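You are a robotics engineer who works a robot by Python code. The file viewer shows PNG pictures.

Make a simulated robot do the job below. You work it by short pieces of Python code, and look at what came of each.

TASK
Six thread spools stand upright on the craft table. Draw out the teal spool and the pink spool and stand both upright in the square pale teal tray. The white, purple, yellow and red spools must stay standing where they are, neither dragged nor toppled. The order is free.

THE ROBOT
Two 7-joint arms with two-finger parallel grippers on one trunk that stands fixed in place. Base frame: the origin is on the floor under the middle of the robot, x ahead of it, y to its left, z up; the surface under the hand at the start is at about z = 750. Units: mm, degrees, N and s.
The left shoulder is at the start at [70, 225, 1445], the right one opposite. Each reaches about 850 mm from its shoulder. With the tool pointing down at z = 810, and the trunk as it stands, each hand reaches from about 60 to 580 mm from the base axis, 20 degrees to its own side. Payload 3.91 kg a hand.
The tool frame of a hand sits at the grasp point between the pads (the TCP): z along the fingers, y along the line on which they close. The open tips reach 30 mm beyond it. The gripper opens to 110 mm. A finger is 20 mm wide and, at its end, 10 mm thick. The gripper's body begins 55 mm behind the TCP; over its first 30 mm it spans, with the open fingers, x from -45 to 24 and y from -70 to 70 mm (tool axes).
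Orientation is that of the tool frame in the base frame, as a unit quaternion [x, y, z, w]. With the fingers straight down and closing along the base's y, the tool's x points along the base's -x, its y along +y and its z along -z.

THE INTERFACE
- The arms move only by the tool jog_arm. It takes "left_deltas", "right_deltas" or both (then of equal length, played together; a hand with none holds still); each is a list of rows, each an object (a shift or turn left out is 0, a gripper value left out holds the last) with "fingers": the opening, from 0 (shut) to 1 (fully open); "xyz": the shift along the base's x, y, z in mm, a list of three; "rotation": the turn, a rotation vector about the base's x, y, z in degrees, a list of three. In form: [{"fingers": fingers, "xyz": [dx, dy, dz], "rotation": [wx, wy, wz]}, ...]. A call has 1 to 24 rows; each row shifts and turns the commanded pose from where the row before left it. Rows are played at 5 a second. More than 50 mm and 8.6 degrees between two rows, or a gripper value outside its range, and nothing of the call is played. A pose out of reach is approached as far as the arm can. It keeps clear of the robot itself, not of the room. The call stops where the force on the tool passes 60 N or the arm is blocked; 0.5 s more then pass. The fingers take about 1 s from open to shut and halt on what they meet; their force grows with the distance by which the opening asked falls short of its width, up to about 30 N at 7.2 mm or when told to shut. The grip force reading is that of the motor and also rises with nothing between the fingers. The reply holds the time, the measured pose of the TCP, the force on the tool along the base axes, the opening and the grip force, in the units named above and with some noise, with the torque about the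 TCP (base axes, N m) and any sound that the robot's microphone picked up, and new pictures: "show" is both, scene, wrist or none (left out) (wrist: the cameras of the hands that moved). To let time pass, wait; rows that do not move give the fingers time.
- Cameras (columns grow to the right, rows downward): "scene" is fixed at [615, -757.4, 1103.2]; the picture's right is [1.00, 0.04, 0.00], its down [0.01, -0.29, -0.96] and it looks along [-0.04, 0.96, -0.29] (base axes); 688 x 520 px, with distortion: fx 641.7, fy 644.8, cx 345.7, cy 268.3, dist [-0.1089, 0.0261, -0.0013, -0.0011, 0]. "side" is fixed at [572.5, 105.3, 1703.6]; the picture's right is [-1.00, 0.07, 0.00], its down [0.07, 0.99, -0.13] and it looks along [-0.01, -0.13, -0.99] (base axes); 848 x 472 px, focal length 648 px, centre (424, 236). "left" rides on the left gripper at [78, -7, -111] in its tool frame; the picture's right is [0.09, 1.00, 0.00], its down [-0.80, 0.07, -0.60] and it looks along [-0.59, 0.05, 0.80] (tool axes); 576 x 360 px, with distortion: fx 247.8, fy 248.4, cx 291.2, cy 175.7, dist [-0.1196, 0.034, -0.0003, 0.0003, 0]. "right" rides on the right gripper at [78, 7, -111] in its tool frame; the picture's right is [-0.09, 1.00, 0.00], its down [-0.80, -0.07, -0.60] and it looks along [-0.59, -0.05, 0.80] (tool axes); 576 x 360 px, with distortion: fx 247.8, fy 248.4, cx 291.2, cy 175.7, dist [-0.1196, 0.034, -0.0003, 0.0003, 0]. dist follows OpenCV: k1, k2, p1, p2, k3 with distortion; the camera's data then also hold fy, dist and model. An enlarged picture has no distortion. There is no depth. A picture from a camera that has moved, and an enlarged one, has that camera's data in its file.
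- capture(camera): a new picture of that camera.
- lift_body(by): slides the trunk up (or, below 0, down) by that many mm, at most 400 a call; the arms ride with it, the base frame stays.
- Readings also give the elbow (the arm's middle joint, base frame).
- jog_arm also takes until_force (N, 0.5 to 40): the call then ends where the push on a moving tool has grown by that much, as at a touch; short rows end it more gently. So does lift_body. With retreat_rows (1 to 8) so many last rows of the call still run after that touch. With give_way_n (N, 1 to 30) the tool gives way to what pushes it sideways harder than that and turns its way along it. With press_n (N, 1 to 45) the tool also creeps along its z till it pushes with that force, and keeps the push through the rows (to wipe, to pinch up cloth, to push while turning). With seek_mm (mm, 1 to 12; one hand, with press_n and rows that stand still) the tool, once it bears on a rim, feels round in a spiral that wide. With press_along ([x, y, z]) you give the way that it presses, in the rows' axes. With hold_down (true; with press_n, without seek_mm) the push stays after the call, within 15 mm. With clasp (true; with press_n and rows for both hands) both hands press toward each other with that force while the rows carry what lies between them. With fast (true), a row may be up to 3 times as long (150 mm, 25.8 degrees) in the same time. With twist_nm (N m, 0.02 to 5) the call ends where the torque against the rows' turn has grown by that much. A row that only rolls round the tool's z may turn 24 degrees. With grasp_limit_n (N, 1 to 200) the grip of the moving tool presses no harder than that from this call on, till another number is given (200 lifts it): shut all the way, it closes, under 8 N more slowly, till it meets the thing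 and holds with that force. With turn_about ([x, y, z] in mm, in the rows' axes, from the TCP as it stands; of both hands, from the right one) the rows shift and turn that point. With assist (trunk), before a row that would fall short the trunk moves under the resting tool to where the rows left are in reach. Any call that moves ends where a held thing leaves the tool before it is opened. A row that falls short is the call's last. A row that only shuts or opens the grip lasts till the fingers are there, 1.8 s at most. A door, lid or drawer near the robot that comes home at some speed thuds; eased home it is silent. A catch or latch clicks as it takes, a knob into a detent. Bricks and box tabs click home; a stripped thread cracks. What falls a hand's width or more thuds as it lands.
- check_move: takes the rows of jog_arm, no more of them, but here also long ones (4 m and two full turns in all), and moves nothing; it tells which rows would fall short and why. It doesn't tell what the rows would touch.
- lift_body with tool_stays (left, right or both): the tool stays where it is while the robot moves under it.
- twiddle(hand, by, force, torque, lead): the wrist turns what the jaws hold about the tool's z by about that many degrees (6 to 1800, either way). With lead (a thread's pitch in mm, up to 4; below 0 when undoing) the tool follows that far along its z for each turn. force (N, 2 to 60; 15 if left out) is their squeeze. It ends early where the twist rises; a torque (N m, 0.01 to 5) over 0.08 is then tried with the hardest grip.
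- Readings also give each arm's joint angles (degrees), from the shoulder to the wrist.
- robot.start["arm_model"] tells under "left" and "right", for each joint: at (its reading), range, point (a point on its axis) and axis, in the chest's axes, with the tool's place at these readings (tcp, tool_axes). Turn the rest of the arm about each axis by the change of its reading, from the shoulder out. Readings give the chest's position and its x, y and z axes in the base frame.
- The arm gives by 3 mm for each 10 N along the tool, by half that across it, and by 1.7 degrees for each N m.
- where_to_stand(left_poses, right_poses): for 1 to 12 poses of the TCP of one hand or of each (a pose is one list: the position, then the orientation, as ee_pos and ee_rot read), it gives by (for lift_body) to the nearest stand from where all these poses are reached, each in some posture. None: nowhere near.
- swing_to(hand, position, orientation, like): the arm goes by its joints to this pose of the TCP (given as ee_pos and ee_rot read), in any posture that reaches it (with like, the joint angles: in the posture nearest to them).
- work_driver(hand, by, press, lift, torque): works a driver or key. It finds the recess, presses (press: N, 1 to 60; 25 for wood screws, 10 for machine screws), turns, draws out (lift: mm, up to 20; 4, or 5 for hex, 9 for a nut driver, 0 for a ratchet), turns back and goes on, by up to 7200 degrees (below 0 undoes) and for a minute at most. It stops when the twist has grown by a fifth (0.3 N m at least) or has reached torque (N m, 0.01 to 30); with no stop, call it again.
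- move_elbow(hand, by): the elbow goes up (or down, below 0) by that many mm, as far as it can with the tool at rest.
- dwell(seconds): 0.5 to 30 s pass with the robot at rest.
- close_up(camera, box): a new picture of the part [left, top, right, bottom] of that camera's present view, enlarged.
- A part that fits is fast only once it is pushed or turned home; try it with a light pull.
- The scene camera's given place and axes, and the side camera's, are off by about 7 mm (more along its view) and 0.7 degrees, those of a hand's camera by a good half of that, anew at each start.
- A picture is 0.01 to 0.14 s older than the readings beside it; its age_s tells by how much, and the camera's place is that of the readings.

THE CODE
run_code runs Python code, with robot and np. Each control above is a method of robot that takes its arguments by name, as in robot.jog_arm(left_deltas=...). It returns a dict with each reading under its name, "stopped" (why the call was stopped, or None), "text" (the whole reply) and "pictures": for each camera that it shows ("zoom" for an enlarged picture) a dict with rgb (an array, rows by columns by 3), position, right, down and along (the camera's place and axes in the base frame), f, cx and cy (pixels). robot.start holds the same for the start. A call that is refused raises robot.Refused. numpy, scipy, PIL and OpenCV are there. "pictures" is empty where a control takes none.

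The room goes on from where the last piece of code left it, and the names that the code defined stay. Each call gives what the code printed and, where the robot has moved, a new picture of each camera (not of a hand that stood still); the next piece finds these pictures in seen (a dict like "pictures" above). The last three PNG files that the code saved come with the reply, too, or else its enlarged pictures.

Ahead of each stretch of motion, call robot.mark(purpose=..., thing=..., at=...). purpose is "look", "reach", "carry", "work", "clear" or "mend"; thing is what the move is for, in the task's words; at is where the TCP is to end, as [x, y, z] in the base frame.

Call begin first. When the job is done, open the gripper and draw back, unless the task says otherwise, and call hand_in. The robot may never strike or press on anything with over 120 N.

Request:
begin()

```text
The code runs in /workdir/runs/start0.
t: 0.0
left_ee_pos: [339.8, 161.1, 1011.3]
left_ee_rot: [0.0, 1.0, -0.001, -0.002]
left_wrist_force: [-0.3, -0.1, -0.3]
left_moment: [0.05, -0.01, 0.0]
left_gripper_width: 109.9
left_finger_force: 0.0
left_joint angles: [-20.0, -2.4, -5.2, 120.2, -21.2, -101.2, 25.0]
left_elbow: [-12.9, 211.9, 1160.0]
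right_ee_pos: [444.4, -180.8, 1002.5]
right_ee_rot: [-0.001, 1.0, 0.001, -0.001]
right_wrist_force: [-1.5, 0.1, 0.0]
right_moment: [0.0, 0.0, 0.02]
right_gripper_width: 110.1
right_finger_force: 0.1
right_joint angles: [1.3, -7.4, 5.5, 99.4, -37.2, -102.4, 31.1]
right_elbow: [98.3, -187.4, 1148.4]
trunk travel left (down, up): [-940.0, 0.0]
chest position: [4.3, 0.1, 1445.1]
chest axes: [[1.0, 0.0, -0.0024], [0.0, 1.0, 0.0], [0.0024, 0.0, 1.0]]
at 0 s; pictures: scene, right, left, side
```

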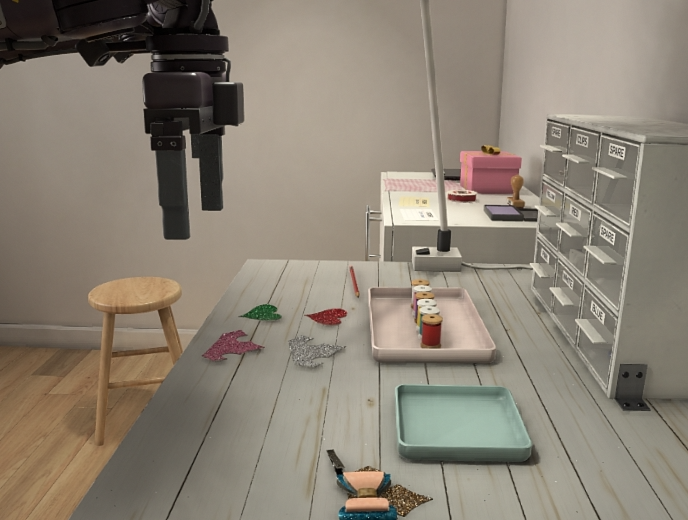

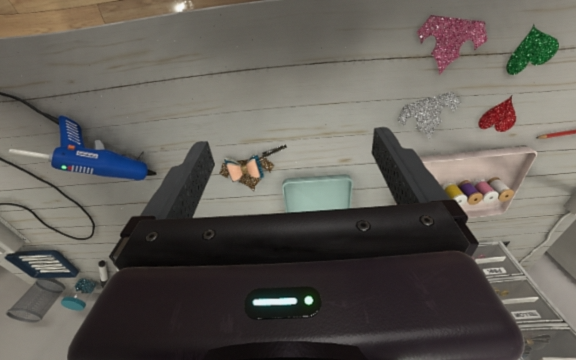

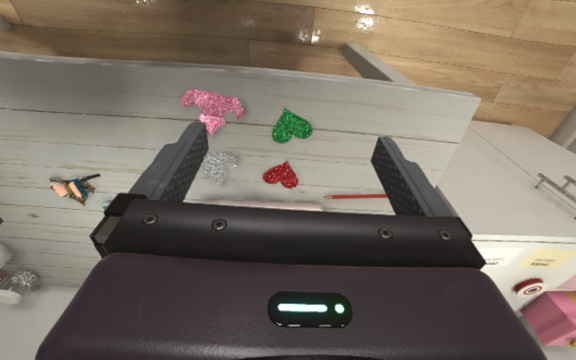

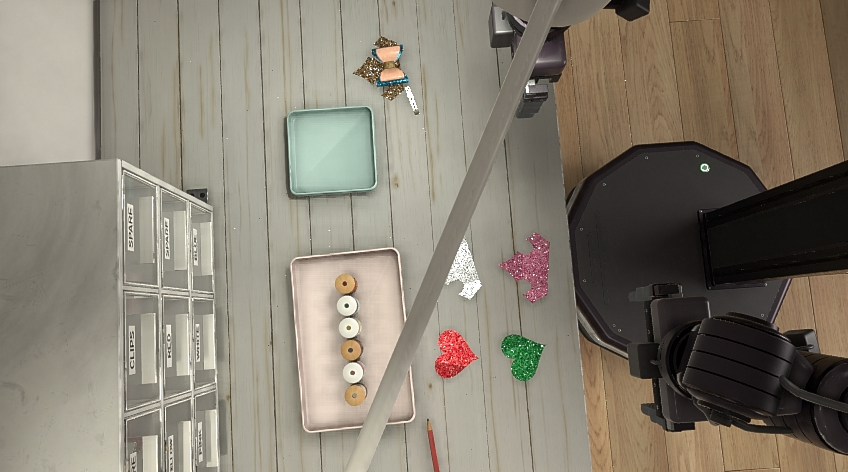

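```python
from PIL import Image
def sv(p,name):
    Image.fromarray(p['rgb']).save(name)
z1=robot.close_up(camera='side',box=[270,240,430,440])['pictures']['zoom']; sv(z1,'z1.png')
z2=robot.close_up(camera='scene',box=[370,265,490,370])['pictures']['zoom']; sv(z2,'z2.png')
z3=robot.close_up(camera='right',box=[420,140,550,230])['pictures']['zoom']; sv(z3,'z3.png')
for z in (z1,z2,z3):
    print({k:(v if k!='rgb' else v.shape) for k,v in z.items()})
print(robot.start.keys())
print(robot.start['arm_model'])
for k,z in robot.start['pictures'].items():
    print(k,{k:(v if k!='rgb' else v.shape) for k,v in z.items()})
```

```text
{'position': array([ 572.5,  105.3, 1703.6]), 'right': array([-0.9975,  0.0702,  0.    ]), 'down': array([ 0.0696,  0.9893, -0.1279]), 'along': array([-0.009 , -0.1275, -0.9918]), 'f': 1530.2, 'cx': 598.6, 'cy': -9.4, 'age_s': 0.136, 'rgb': (472, 848, 3)}
{'position': array([ 615. , -757.4, 1103.2]), 'right': array([0.9993, 0.0372, 0.    ]), 'down': array([ 0.0107, -0.2875, -0.9577]), 'along': array([-0.0356,  0.9571, -0.2877]), 'f': 3137.3, 'cx': -71.7, 'cy': 16.1, 'age_s': 0.111, 'rgb': (516, 688, 3)}
{'position': array([ 365.9, -174.6, 1114.4]), 'right': array([ 0.0888,  0.996 , -0.0014]), 'down': array([ 0.8019, -0.0707,  0.5933]), 'along': array([ 0.5909, -0.0538, -0.8049]), 'f': 889.7, 'cx': -467.1, 'cy': 141.5, 'age_s': 0.125, 'rgb': (358, 576, 3)}
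dict_keys(['stopped', 'text', 't', 'left_ee_pos', 'left_ee_rot', 'left_wrist_force', 'left_moment', 'left_gripper_width', 'left_finger_force', 'left_joint angles', 'left_elbow', 'right_ee_pos', 'right_ee_rot', 'right_wrist_force', 'right_moment', 'right_gripper_width', 'right_finger_force', 'right_joint angles', 'right_elbow', 'trunk travel left (down, up)', 'chest position', 'chest axes', 'pictures', 'arm_model'])
{'left': {'at': [-20.0, -2.37, -5.24, 120.24, -21.22, -101.15, 24.97], 'range': [[-66.0, 170.0], [-23.0, 147.0], [-147.0, 147.0], [2.0, 144.0], [-84.0, 84.0], [-115.0, 115.0], [-172.0, 172.0]], 'point': [[66.6, 155.0, 0.3], [66.6, 225.0, 0.4], [36.0, 221.3, -84.2], [-16.5, 210.7, -288.2], [266.7, 192.6, -255.4], [333.3, 161.5, -240.7], [333.6, 161.5, -295.7]], 'axis': [[0.0, -1.0, 0.0], [0.9405, 0.0, -0.3399], [0.3396, 0.0414, 0.9397], [-0.0718, -0.995, 0.0698], [-0.179, 0.0817, 0.9805], [-0.4222, -0.9065, -0.0016], [-0.0037, 0.0, 1.0]], 'slides': [False, False, False, False, False, False, False], 'tcp': [334.1, 161.5, -430.7], 'tool_axes': [[-1.0, 0.0001, -0.0037], [0.0001, 1.0, 0.0], [0.0037, 0.0, -1.0]]}, 'right': {'at': [1.33, -7.4, 5.53, 99.43, -37.21, -102.44, 31.14], 'range': [[-66.0, 170.0], [-23.0, 147.0], [-147.0, 147.0], [2.0, 144.0], [-84.0, 84.0], [-115.0, 115.0], [-172.0, 172.0]], 'point': [[66.6, -155.0, 0.3], [66.6, -225.0, 0.3], [68.9, -213.4, -88.9], [94.1, -188.3, -296.8], [376.5, -218.9, -266.4], [439.1, -181.1, -250.0], [439.3, -181.1, -305.0]], 'axis': [[0.0, -1.0, 0.0], [-0.9997, 0.0, -0.0256], [0.0253, 0.1288, -0.9914], [-0.093, -0.9871, -0.1306], [0.188, 0.1114, -0.9758], [0.5172, -0.8559, 0.002], [0.0038, 0.0, -1.0]], 'slides': [False, False, False, False, False, False, False], 'tcp': [439.9, -181.1, -440.0], 'tool_axes': [[-1.0, 0.0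, -0.0038], [0.0, 1.0, 0.0], [0.0038, 0.0, -1.0]]}}
scene {'position': array([ 615. , -757.4, 1103.2]), 'right': array([0.9993, 0.0372, 0.    ]), 'down': array([ 0.0107, -0.2875, -0.9577]), 'along': array([-0.0356,  0.9571, -0.2877]), 'f': 641.7, 'cx': 345.7, 'cy': 268.3, 'fy': 644.8, 'dist': array([-0.1089,  0.0261, -0.0013, -0.0011,  0.    ]), 'model': 'radial', 'age_s': 0.111, 'rgb': (520, 688, 3)}
right {'position': array([ 365.9, -174.6, 1114.4]), 'right': array([ 0.0888,  0.996 , -0.0014]), 'down': array([ 0.8019, -0.0707,  0.5933]), 'along': array([ 0.5909, -0.0538, -0.8049]), 'f': 247.8, 'cx': 291.2, 'cy': 175.7, 'fy': 248.4, 'dist': array([-0.1196,  0.034 , -0.0003,  0.0003,  0.    ]), 'model': 'radial', 'age_s': 0.125, 'rgb': (360, 576, 3)}
left {'position': array([ 261.1,  154.2, 1124.4]), 'right': array([-8.85e-02,  9.96e-01,  1.00e-04]), 'down': array([0.802 , 0.0712, 0.5931]), 'along': array([ 0.5908,  0.0526, -0.8051]), 'f': 247.8, 'cx': 291.2, 'cy': 175.7, 'fy': 248.4, 'dist': array([-0.1196,  0.034 , -0.0003,  0.0003,  0.    ]), 'model': 'radial', 'age_s': 0.112, 'rgb': (360, 576, 3)}
side {'position': array([ 572.5,  105.3, 1703.6]), 'right': array([-0.9975,  0.0702,  0.    ]), 'down': array([ 0.0696,  0.9893, -0.1279]), 'along': array([-0.009 , -0.1275, -0.9918]), 'f': 648.4, 'cx': 424.0, 'cy': 236.0, 'age_s': 0.136, 'rgb': (472, 848, 3)}
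at 0 s; pictures: z1.png, z2.png, z3.png
```

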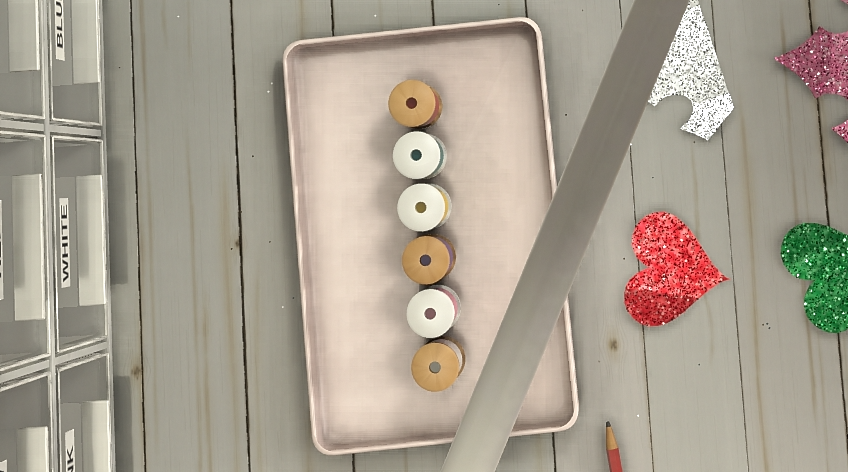

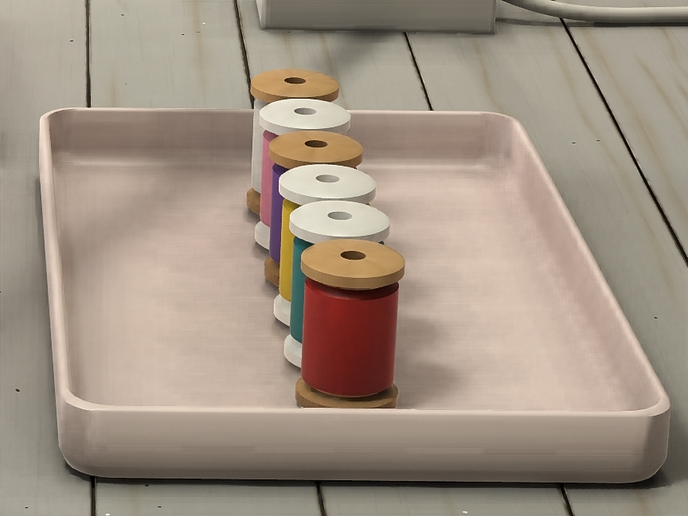

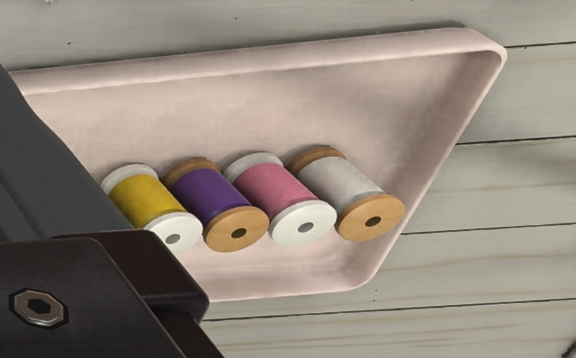

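```python
import cv2
def ray(p,u,v):
    if 'dist' in p:
        K=np.array([[p['f'],0,p['cx']],[0,p['fy'],p['cy']],[0,0,1]])
        x,y=cv2.undistortPoints(np.array([[[u,v]]],float),K,np.array(p['dist']))[0,0]
    else:
        x=(u-p['cx'])/p['f'];y=(v-p['cy'])/p['f']
    d=np.array(p['along'])+x*np.array(p['right'])+y*np.array(p['down'])
    return np.array(p['position'],float),d/np.linalg.norm(d)
def onz(p,u,v,z):
    o,d=ray(p,u,v);return o+d*(z-o[2])/d[2]
def tri(*obs):
    A=np.zeros((3,3));b=np.zeros(3);R=[ray(*o) for o in obs]
    for o,d in R:
        M=np.eye(3)-np.outer(d,d);A+=M;b+=M@o
    X=np.linalg.solve(A,b)
    return X.round(1),[round(float(np.linalg.norm(np.cross(X-o,d))),1) for o,d in R]
def proj(p,X):
    X=np.array(X,float)-p['position']
    x,y,z=X@p['right'],X@p['down'],X@p['along']
    x/=z;y/=z
    if 'dist' in p:
        k1,k2,p1,p2,k3=p['dist'];r2=x*x+y*y;c=1+k1*r2+k2*r2*r2+k3*r2**3
        x,y=x*c+2*p1*x*y+p2*(r2+2*x*x),y*c+p1*(r2+2*y*y)+2*p2*x*y
        return np.array([p['cx']+p['f']*x,p['cy']+p['fy']*y])
    return np.array([p['cx']+p['f']*x,p['cy']+p['f']*y])
names=['red','teal','yellow','purple','pink','white']
s1=[(411.5,103),(416,155),(420.7,207.5),(425.3,260),(430,313.5),(434.7,367.3)]
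s2=[(352.5,255),(339.5,215.5),(327.5,178.5),(316,143.5),(305,111),(294.7,80.5)]
s3=[None,None,(172,239),(239,233),(306,227.5),(373,222)]
for n,a,b,c in zip(names,s1,s2,s3):
    print(n,tri((z1,*a),(z2,*b)), tri((z1,*a),(z2,*b),(z3,*c)) if c else '', tri((z1,*a),(z3,*c)) if c else '')
S=robot.start['pictures']
z4=robot.close_up(camera='side',box=[270,90,400,210])['pictures']['zoom']; sv(z4,'z4.png')
z5=robot.close_up(camera='scene',box=[380,365,550,480])['pictures']['zoom']; sv(z5,'z5.png')
z6=robot.close_up(camera='scene',box=[340,0,688,300])['pictures']['zoom']; sv(z6,'z6.png')
```

```text
red (array([690.4,  47. , 793.7]), [10.5, 10.5])  
teal (array([689.5,  77.9, 793.7]), [10.6, 10.6])  
yellow (array([688.6, 108.8, 793.7]), [10.7, 10.7]) (array([688.4, 109. , 793.3]), [10.5, 10.9, 0.5]) (array([679.9, 106.8, 798.3]), [3.7, 3.7])
purple (array([687.6, 139.5, 793.9]), [10.8, 10.8]) (array([687.4, 139.8, 793.4]), [10.5, 11.1, 0.7]) (array([678.9, 137.4, 798. ]), [3.6, 3.6])
pink (array([686.6, 170.5, 793.8]), [10.9, 10.9]) (array([686.4, 170.7, 793.4]), [10.6, 11.2, 0.6]) (array([678.2, 168.1, 797.7]), [3.8, 3.8])
white (array([685.7, 201.4, 793.8]), [10.9, 10.9]) (array([685.5, 201.5, 793.3]), [10.7, 11.1, 0.6]) (array([677.5, 198.8, 797.3]), [4.1, 4.1])
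at 0 s; pictures: z4.png, z5.png, z6.png
```

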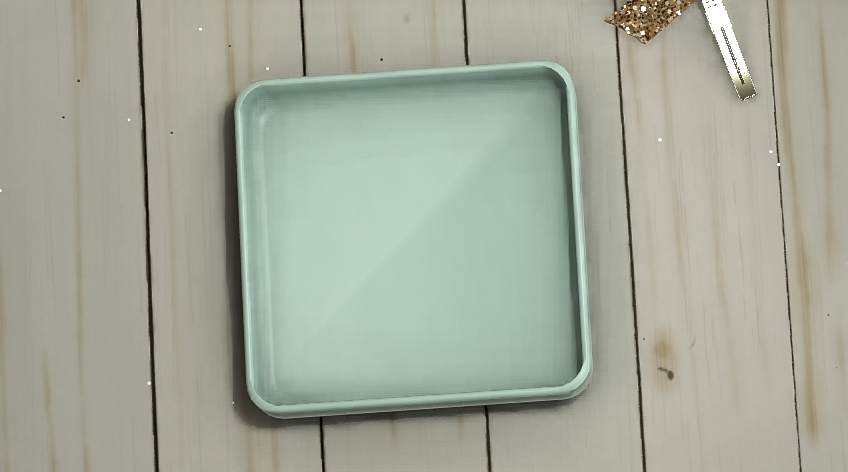

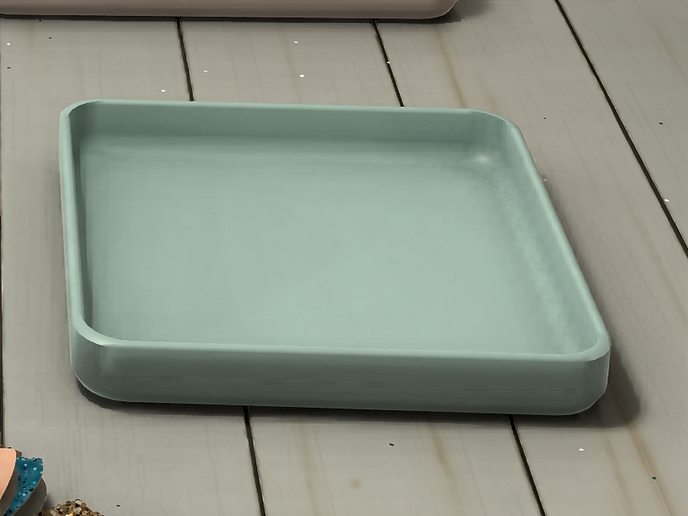

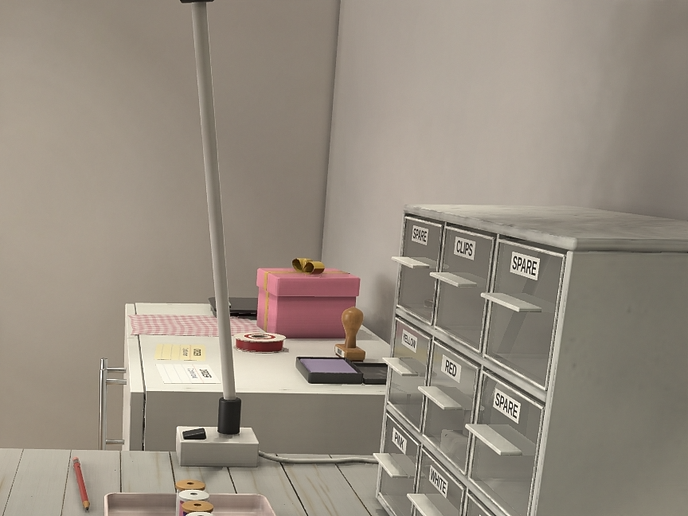

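```python
z7=robot.close_up(camera='scene',box=[60,20,300,260])['pictures']['zoom']; sv(z7,'z7.png')
z8=robot.close_up(camera='side',box=[450,0,680,130])['pictures']['zoom']; sv(z8,'z8.png')
z9=robot.close_up(camera='side',box=[600,270,848,450])['pictures']['zoom']; sv(z9,'z9.png')
for h in ('left','right'):
    P=np.array(robot.start[h+'_ee_pos'])
    for sy in (-1,1):
        for sx in (-1,1):
            X=P+[10*sx,65*sy,-30]
            print(h,sx,sy,proj(z7,X).round(1),proj(z8 if h=='right' else z9,X).round(1))
for uv in [(234,84),(572,58),(595,398),(248,420)]: print(onz(z4,*uv,768).round(1))
for uv in [(283,42),(540,16),(581,428),(312,457)]: print(onz(z1,*uv,768).round(1))
```

```text
left -1 -1 [306.8 328.7] [306.6  67.6]
left 1 -1 [337.5 328.9] [259.6  71. ]
left -1 1 [362.9 303.8] [342.1 382.3]
left 1 1 [389.8 303.9] [294.  385.8]
right -1 -1 [295.1 473.4] [257.4  52.6]
right 1 -1 [344.7 473.8] [196.6  56.7]
right -1 1 [381.5 408.7] [293.5 436.2]
right 1 1 [421.8 409. ] [231.3 440.4]
[ 755.2 -216.4  768. ]
[ 626.7 -217.6  768. ]
[626.  -85.8 768. ]
[755.6 -86.6 768. ]
[759.5   3.2 768. ]
[601.1  -1.8 768. ]
[592.9 245.8 768. ]
[753.2 251.3 768. ]
at 0 s; pictures: z7.png, z8.png, z9.png
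```

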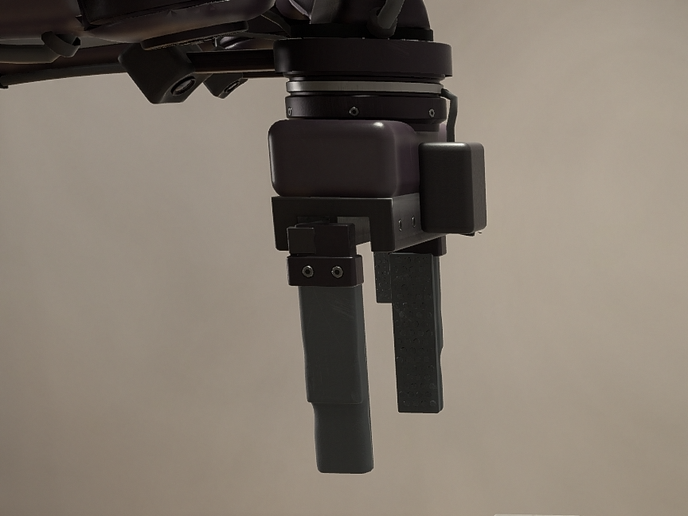

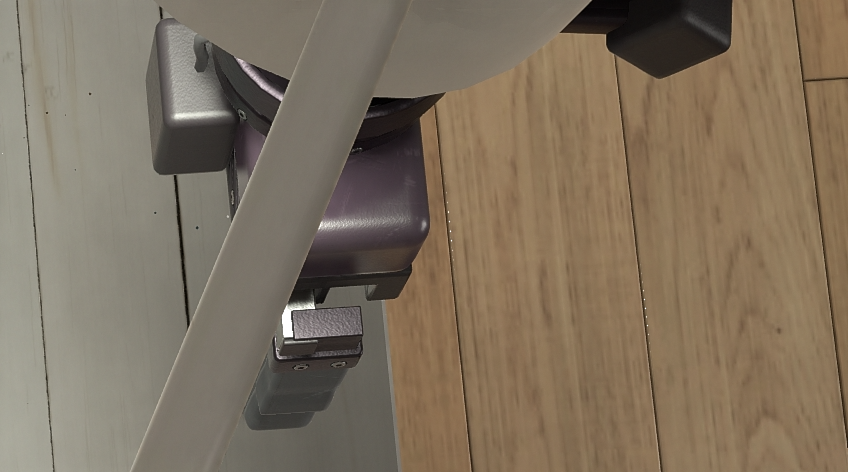

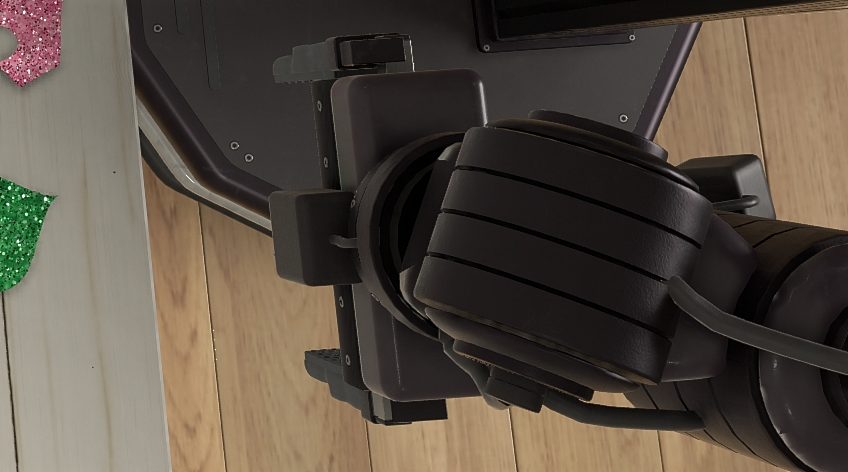

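```python
za=robot.close_up(camera='left',box=[170,80,410,230])['pictures']['zoom']
zb=robot.close_up(camera='side',box=[400,220,600,440])['pictures']['zoom']
zc=robot.close_up(camera='scene',box=[190,250,380,385])['pictures']['zoom']
zd=robot.close_up(camera='right',box=[360,5,576,150])['pictures']['zoom']
def svs(p,name,s=2):
    im=Image.fromarray(p['rgb']); im.resize((im.width*s,im.height*s),Image.LANCZOS).save(name)
svs(za,'za.png');svs(zb,'zb.png');svs(zc,'zc.png')
```

```text
at 0 s; pictures: za.png, zb.png, zc.png
```

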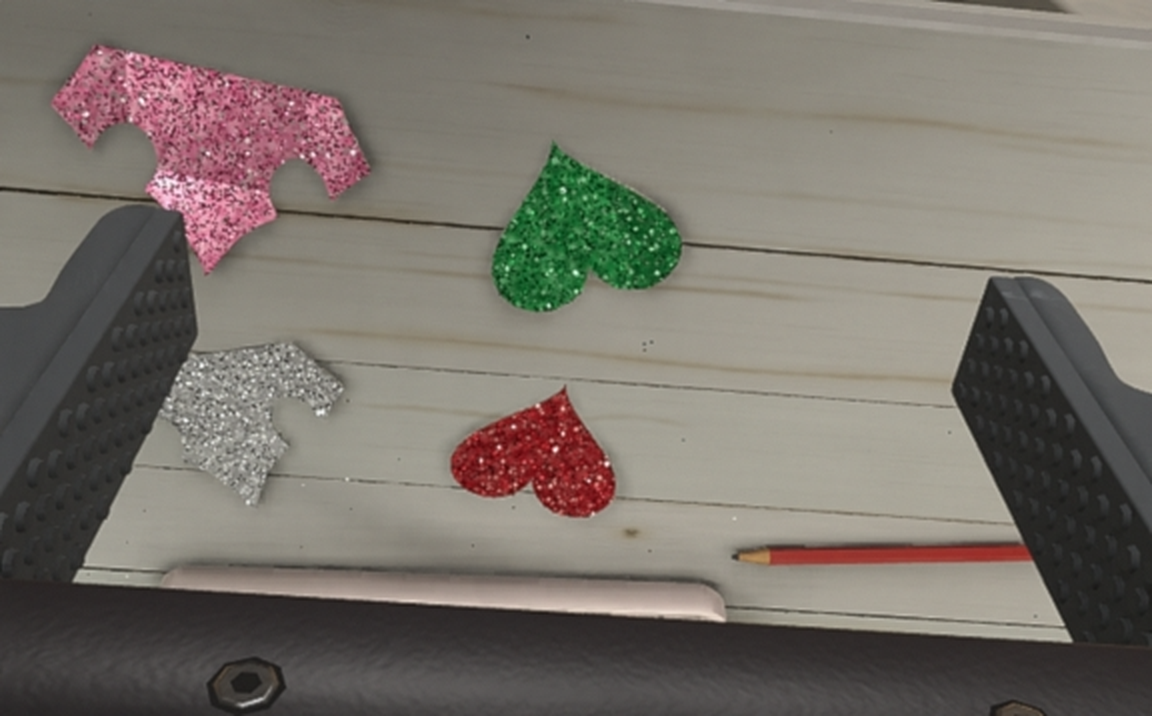

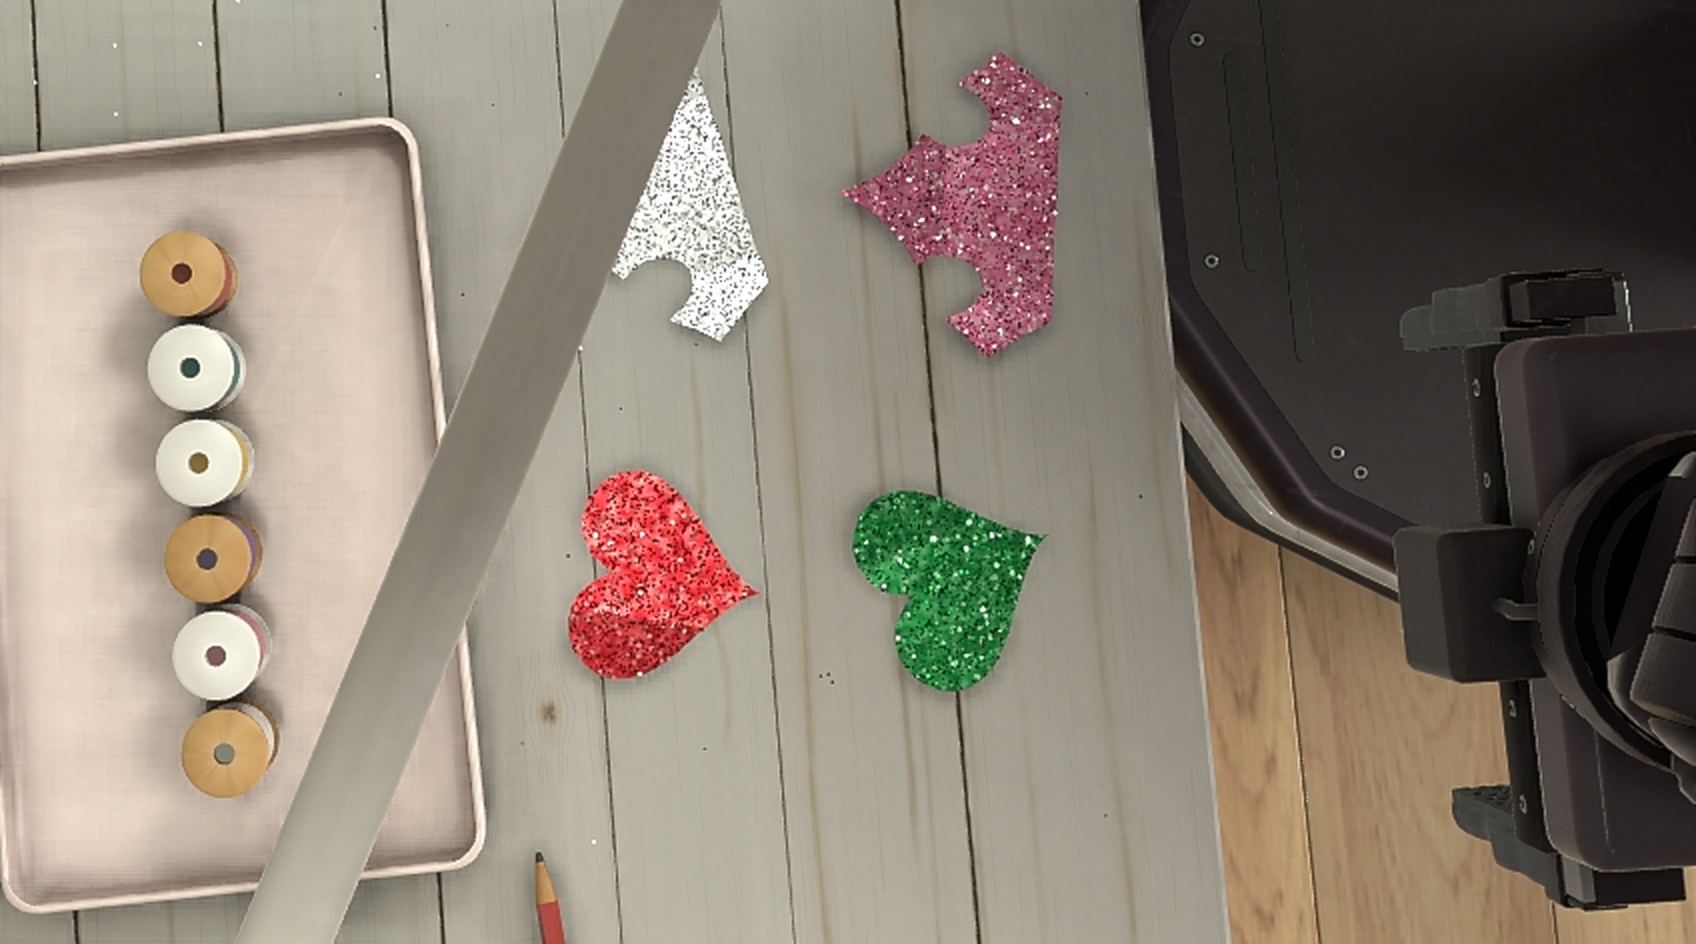

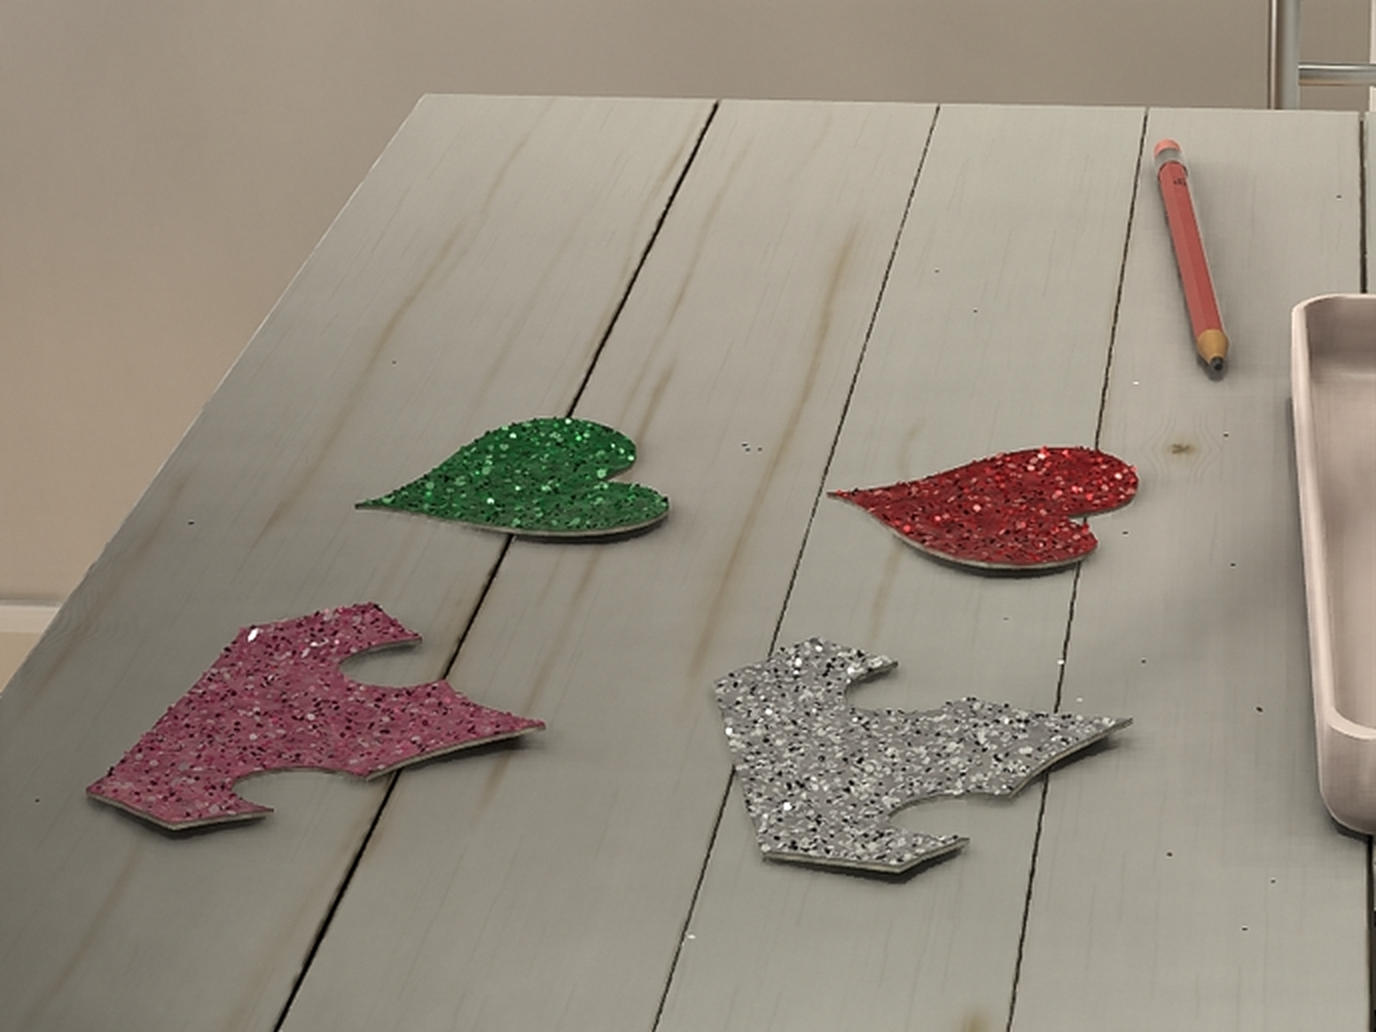

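```python
svs(zd,'zd.png')
ze=robot.close_up(camera='scene',box=[400,270,460,360])['pictures']['zoom']; svs(ze,'ze.png')
zf=robot.close_up(camera='side',box=[310,268,390,412])['pictures']['zoom']; svs(zf,'zf.png')
print(ze['f'],zf['f'])
```

```text
3667.7 2125.3
at 0 s; pictures: zd.png, ze.png, zf.png
```

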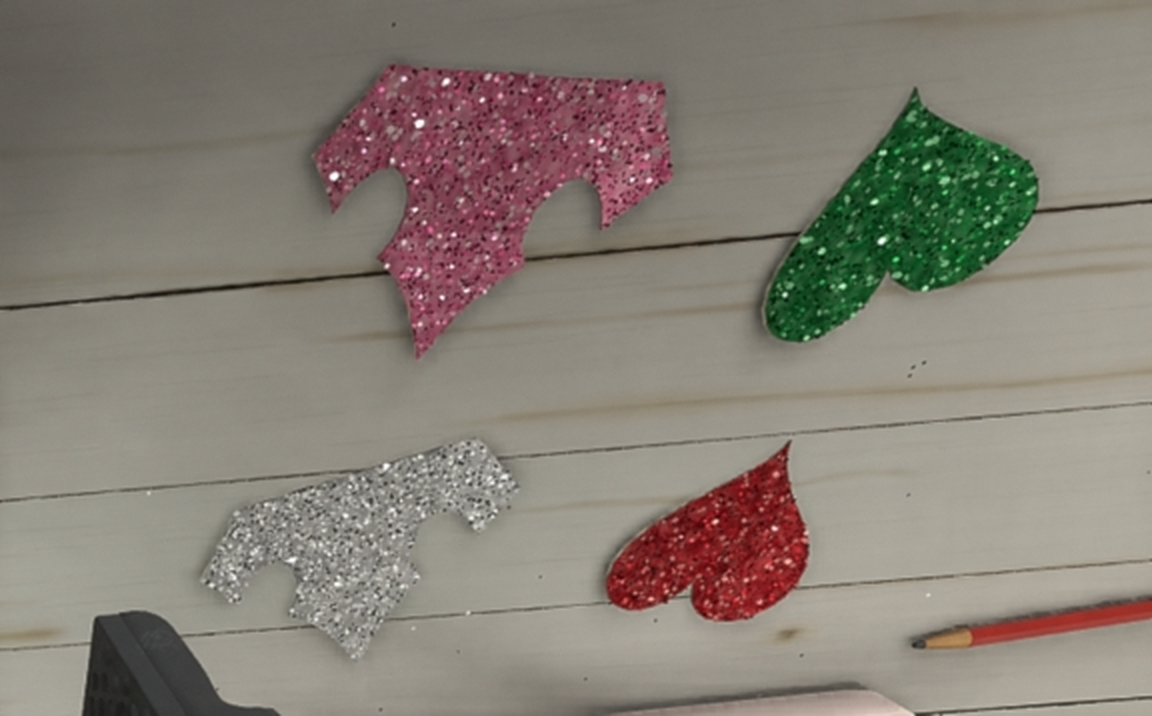

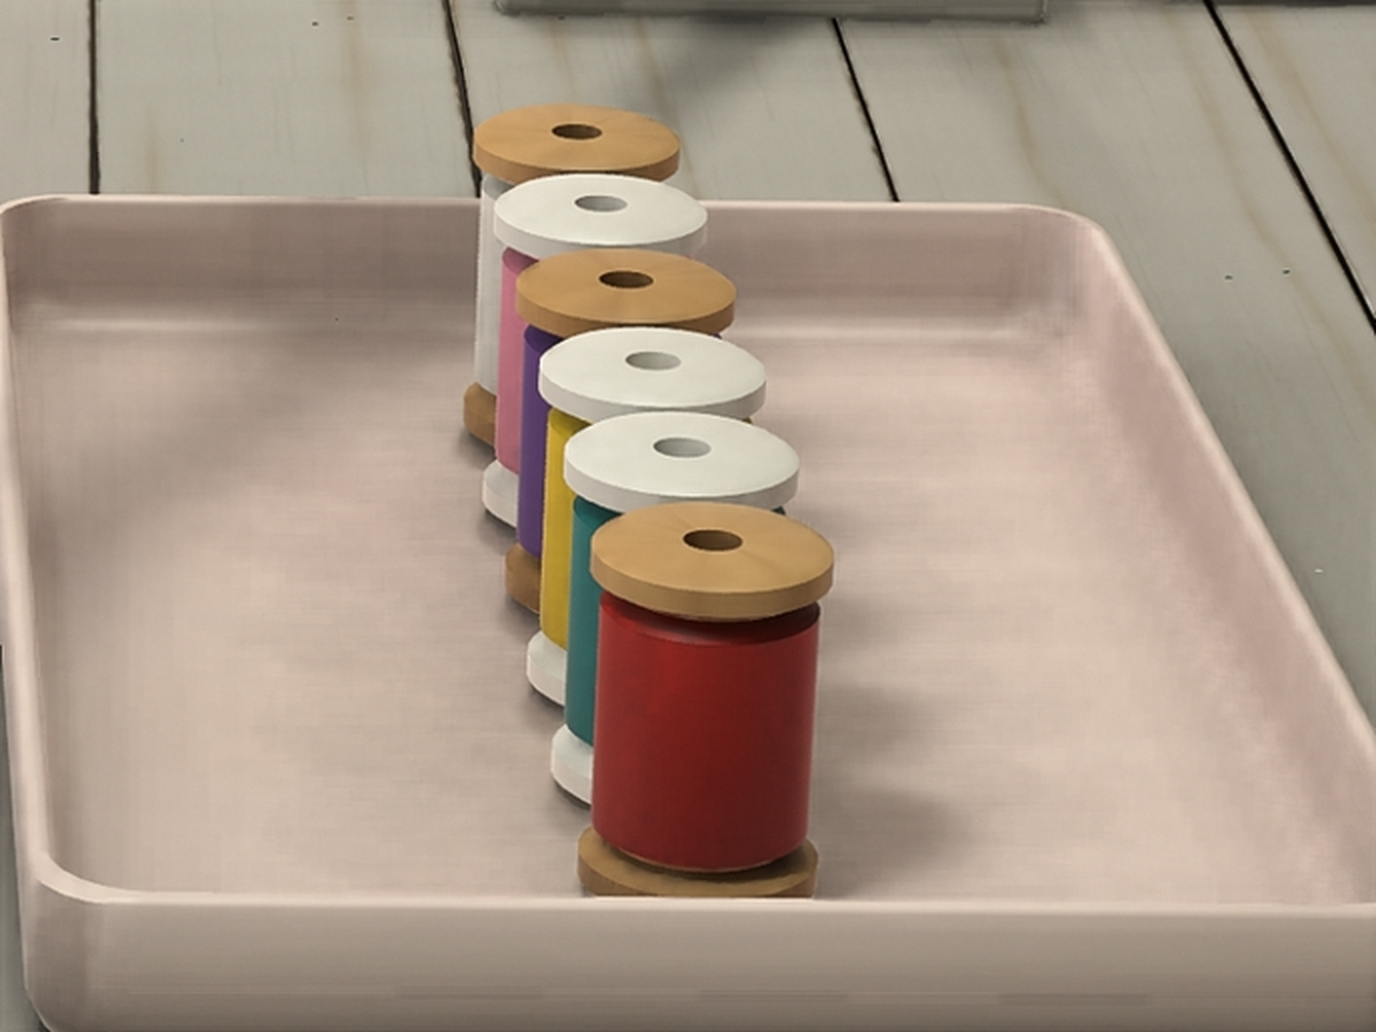

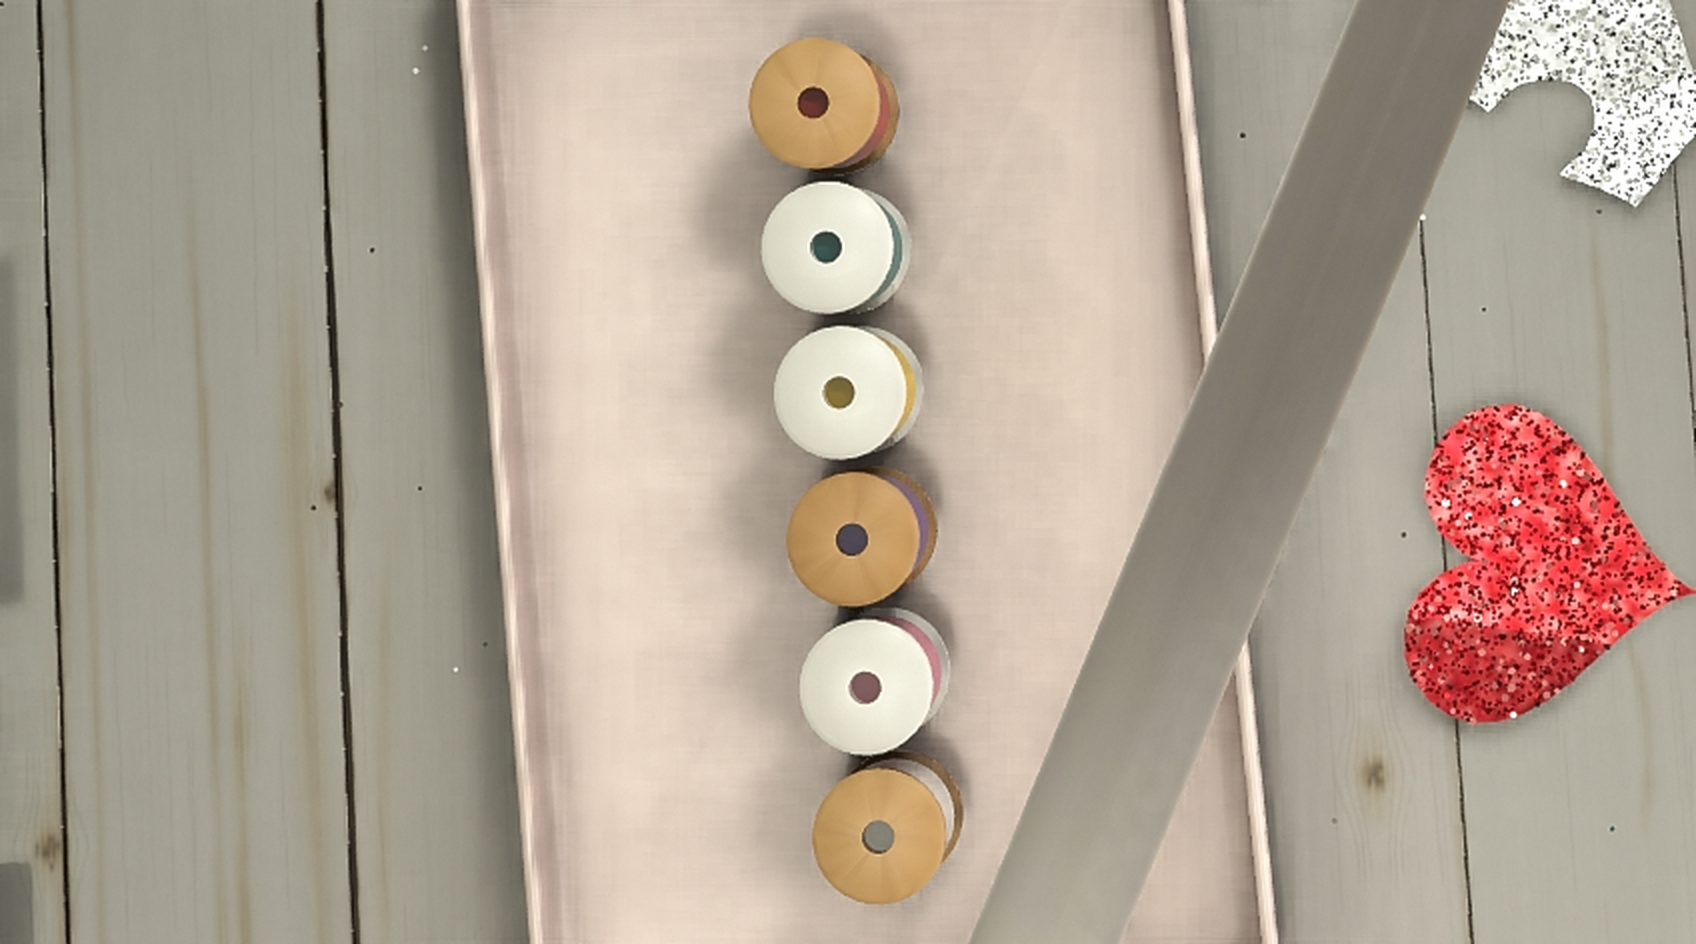

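```python
from scipy.spatial.transform import Rotation as Rot
from scipy.optimize import least_squares
cams=['scene','side','left','right']
def corr(p,c):
    M=np.array([p['right'],p['down'],p['along']]).T
    U,_,Vt=np.linalg.svd(M);M=U@Vt
    M2=M@Rot.from_rotvec(np.radians(c[3:])).as_matrix()
    q={k:v for k,v in p.items() if k!='rgb'}
    q['position']=np.array(p['position'])+M@c[:3]
    q['right'],q['down'],q['along']=M2.T
    return q
OBS=[] # name, cam, pic, u, v, sigma
def add(name,cam,p,u,v,s=1,sig=1.0): OBS.append((name,cam,p,u/s,v/s,sig))
F={'gtip':[(555,142),(1047,535),(355,505),(915,87)],
   'rtip':[(566,385),(760,593),(827,493),(791,440)],
   'pencil':[(732,557),(539,852),(1217,365),(912,646)],
   't_knot':[(630,533),(548,712),(1181,449),(788,634)],
   'ptip':[(207,275),(841,194),(546,723),(418,359)],
   't_dot1':[(528,37),(1141,496),(191,522),None],
   't_dot2':[(735,518),(594,841),(1136,382),(928,595)],
   't_dot3':[(347,479),(580,348),(1060,662),(468,612)],
   't_dot4':[(683,440),(705,748),None,(908,494)],
   't_dot5':[(831,131),(1105,815),(394,362),None],
   't_dot6':[(473,545),(568,555),(1125,532),(656,620)],
   't_dot7':[None,None,(37,800),(394,24)],
   't_dot8':[None,None,(691,937),(149,493)],
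   'pc':[(97,44),(1063,98),(86,792),(391,65)],
   'stip':[(254,506),None,(1133,718),(356,660)]}
for n,L in F.items():
    for cam,p,uv in zip(['left','side','scene','right'],[za,zb,zc,zd],L):
        if uv: add(n,cam,p,*uv,2)
for n,a,b,c in zip(names,[(813.5,102.5),(826,247),(839,392.5),(852,539.5),(865,687.5),(878,836.5)],[(712.5,540),(682,447),(653,360.5),(626,279),(601,203),(577,131)],s3):
    add(n,'side',zf,*a,2);add(n,'scene',ze,*b,2)
    if c: add(n,'right',z3,*c)
# specks near teal tray
for n,a,b in [('t_a',(267.5,68.5),(581,449.5)),('t_b',(230,45.5),(647,471.5)),('t_c',(149,383),(545,179.5))]:
    add(n,'side',z4,*a);add(n,'scene',z5,*b)
KN=[] # known points
def tool(r,h): return np.array(r[h+'_ee_pos']),Rot.from_quat(r[h+'_ee_rot']).as_matrix()
def addk(r,h,pt,cam,p,u,v,s=1,sig=3):
    P,R=tool(r,h);KN.append((P+R@np.array(pt,float),cam,p,u/s,v/s,sig))
r0=robot.start
addk(r0,'right',(0,-62,30),'scene',z7,346,472.5)
addk(r0,'right',(0,55,30),'scene',z7,419,413)
addk(r0,'left',(-10,-55,30),'side',z9,274,82)
addk(r0,'left',(-10,55,30),'side',z9,304,351)
addk(r0,'right',(0,65,30),'side',z8,276,429)
for pt,uv in [((10,-55,30),(181,212)),((-10,-55,30),(198,334)),((10,55,30),(990,278)),((-10,55,30),(952,390))]:
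    addk(r0,'left',pt,'left',za,*uv,2,3)
addk(r0,'right',(10,55,30),'right',zd,95,617,2,4)
def solve(verbose=True):
    global C,PT
    pn=sorted({o[0] for o in OBS})
    X0=np.array([tri(*[(o[2],o[3],o[4]) for o in OBS if o[0]==n])[0] for n in pn])
    def res(x,det=False):
        c={k:x[6*i:6*i+6] for i,k in enumerate(cams)};zt=x[24];X=dict(zip(pn,x[25:].reshape(-1,3)))
        out=[];cache={}
        def cp(p,cam):
            if id(p) not in cache: cache[id(p)]=corr(p,c[cam])
            return cache[id(p)]
        for n,cam,p,u,v,sig in OBS:
            e=(proj(cp(p,cam),X[n])-[u,v])/sig;out+=list(e)
            if det and np.abs(e).max()>1.5: print('  res',n,cam,e.round(1))
        for P,cam,p,u,v,sig in KN:
            e=(proj(cp(p,cam),P)-[u,v])/sig;out+=list(e)
            if det: print('  kn',cam,(e*sig).round(1))
        for k in cams:
            s=[5,5,8,.5,.5,.5] if k in('scene','side') else [3,3,4,.3,.3,.3]
            out+=list(c[k]/s)
        out+=[(X[n][2]-zt)/0.2 for n in pn if n.startswith('t_')]+[(zt-750)/5]
        return np.array(out)
    sol=least_squares(res,np.r_[np.zeros(24),750,X0.ravel()],loss='soft_l1',f_scale=2)
    x=sol.x;res(x,verbose)
    C={k:x[6*i:6*i+6] for i,k in enumerate(cams)};PT=dict(zip(pn,x[25:].reshape(-1,3)))
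    for k in cams: print(k,C[k].round(2))
    print('table',x[24])
    for n in names: print(n,PT[n].round(1))
solve()
for uv in [(234,84),(572,58),(595,398),(248,420)]: print(onz(corr(z4,C['side']),*uv,768).round(1))
```

```text
res gtip left [-0.9 -1.6]
  res t_dot6 left [ 19.1 -18.1]
  res stip right [0.4 2.1]
  res t_a side [-1.7 -1.9]
  res t_c side [82.6  2.6]
  res t_c scene [1.8 5.6]
  kn scene [ 0.2 -1. ]
  kn scene [-0.4 -1.6]
  kn side [0.6 3.5]
  kn side [0.5 0.4]
  kn side [ 1.2 -1. ]
  kn left [ 1.6 -1.1]
  kn left [1.3 2.2]
  kn left [-1.8 -2. ]
  kn left [-2.9  1.7]
  kn right [-0.7 -1.6]
scene [-9.99 -0.   13.1   0.09 -0.3  -0.19]
side [-5.74  3.22 -0.46  0.01  0.05  0.17]
left [-1.33 -0.35  0.71 -0.18  0.18  0.06]
right [ 0.74 -0.5  -6.89  0.3   0.02  0.1 ]
table 750.4359780872743
red [685.1  50.1 796.1]
teal [684.2  80.9 796.1]
yellow [683.2 111.5 796.1]
purple [682.1 142.5 796.1]
pink [681.2 173.2 796.1]
white [680.2 203.8 796.2]
[ 759.7 -214.3  768. ]
[ 631.2 -215.2  768. ]
[630.9 -83.4 768. ]
[760.4 -84.5 768. ]
at 0 s; pictures: none, as the robot has not moved
```

```python
OBS=[o for o in OBS if not (o[0]=='t_c' or (o[0]=='t_dot6' and o[1]=='left'))]
solve(False)
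R0=np.diag([-1.,1,-1])
def ori(yaw,lean): return Rot.from_euler('z',yaw,degrees=True)*Rot.from_euler('y',-lean,degrees=True)*Rot.from_matrix(R0)
print(ori(-90,25).as_matrix().round(2))
def pose(top,yaw,lean,back=8):
    R=ori(yaw,lean);return list(np.array(top)-back*R.as_matrix()[:,2])+list(R.as_quat())
for lean in (0,10,15,20,25,30):
    ps=[pose(PT['teal'],-88,lean),pose(PT['pink'],-88,lean),pose([672,-125,796],-35,lean),pose([716,-125,796],-35,lean)]
    print(lean,robot.where_to_stand(left_poses=[[float(v) for v in p] for p in ps])['text'])
    ps=[pose(PT['teal'],-88,lean),pose(PT['pink'],-88,lean),pose([676,-125,796],-35,lean),pose([676,-172,796],-35,lean)]
    print(lean,robot.where_to_stand(left_poses=[[float(v) for v in p] for p in ps])['text'])
```

```text
scene [-10.76  -0.06  13.31   0.1   -0.22  -0.32]
side [-3.02  1.07 -0.92 -0.14 -0.16  0.18]
left [-1.41 -0.74  0.6  -0.34  0.21  0.09]
right [ 0.8  -0.84 -6.58  0.17  0.07  0.12]
table 750.3267606955066
red [685.7  50.4 796.5]
teal [684.7  81.3 796.5]
yellow [683.8 111.9 796.6]
purple [682.8 142.8 796.6]
pink [681.8 173.7 796.6]
white [680.9 204.3 796.7]
[[-0.    1.    0.  ]
 [ 0.91  0.   -0.42]
 [-0.42  0.   -0.91]]
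0 by: None
0 by: None
10 by: None
10 by: None
15 by: None
15 by: None
20 by: None
20 by: None
25 by: None
25 by: None
30 by: None
30 by: None
at 0 s; pictures: scene, side
```

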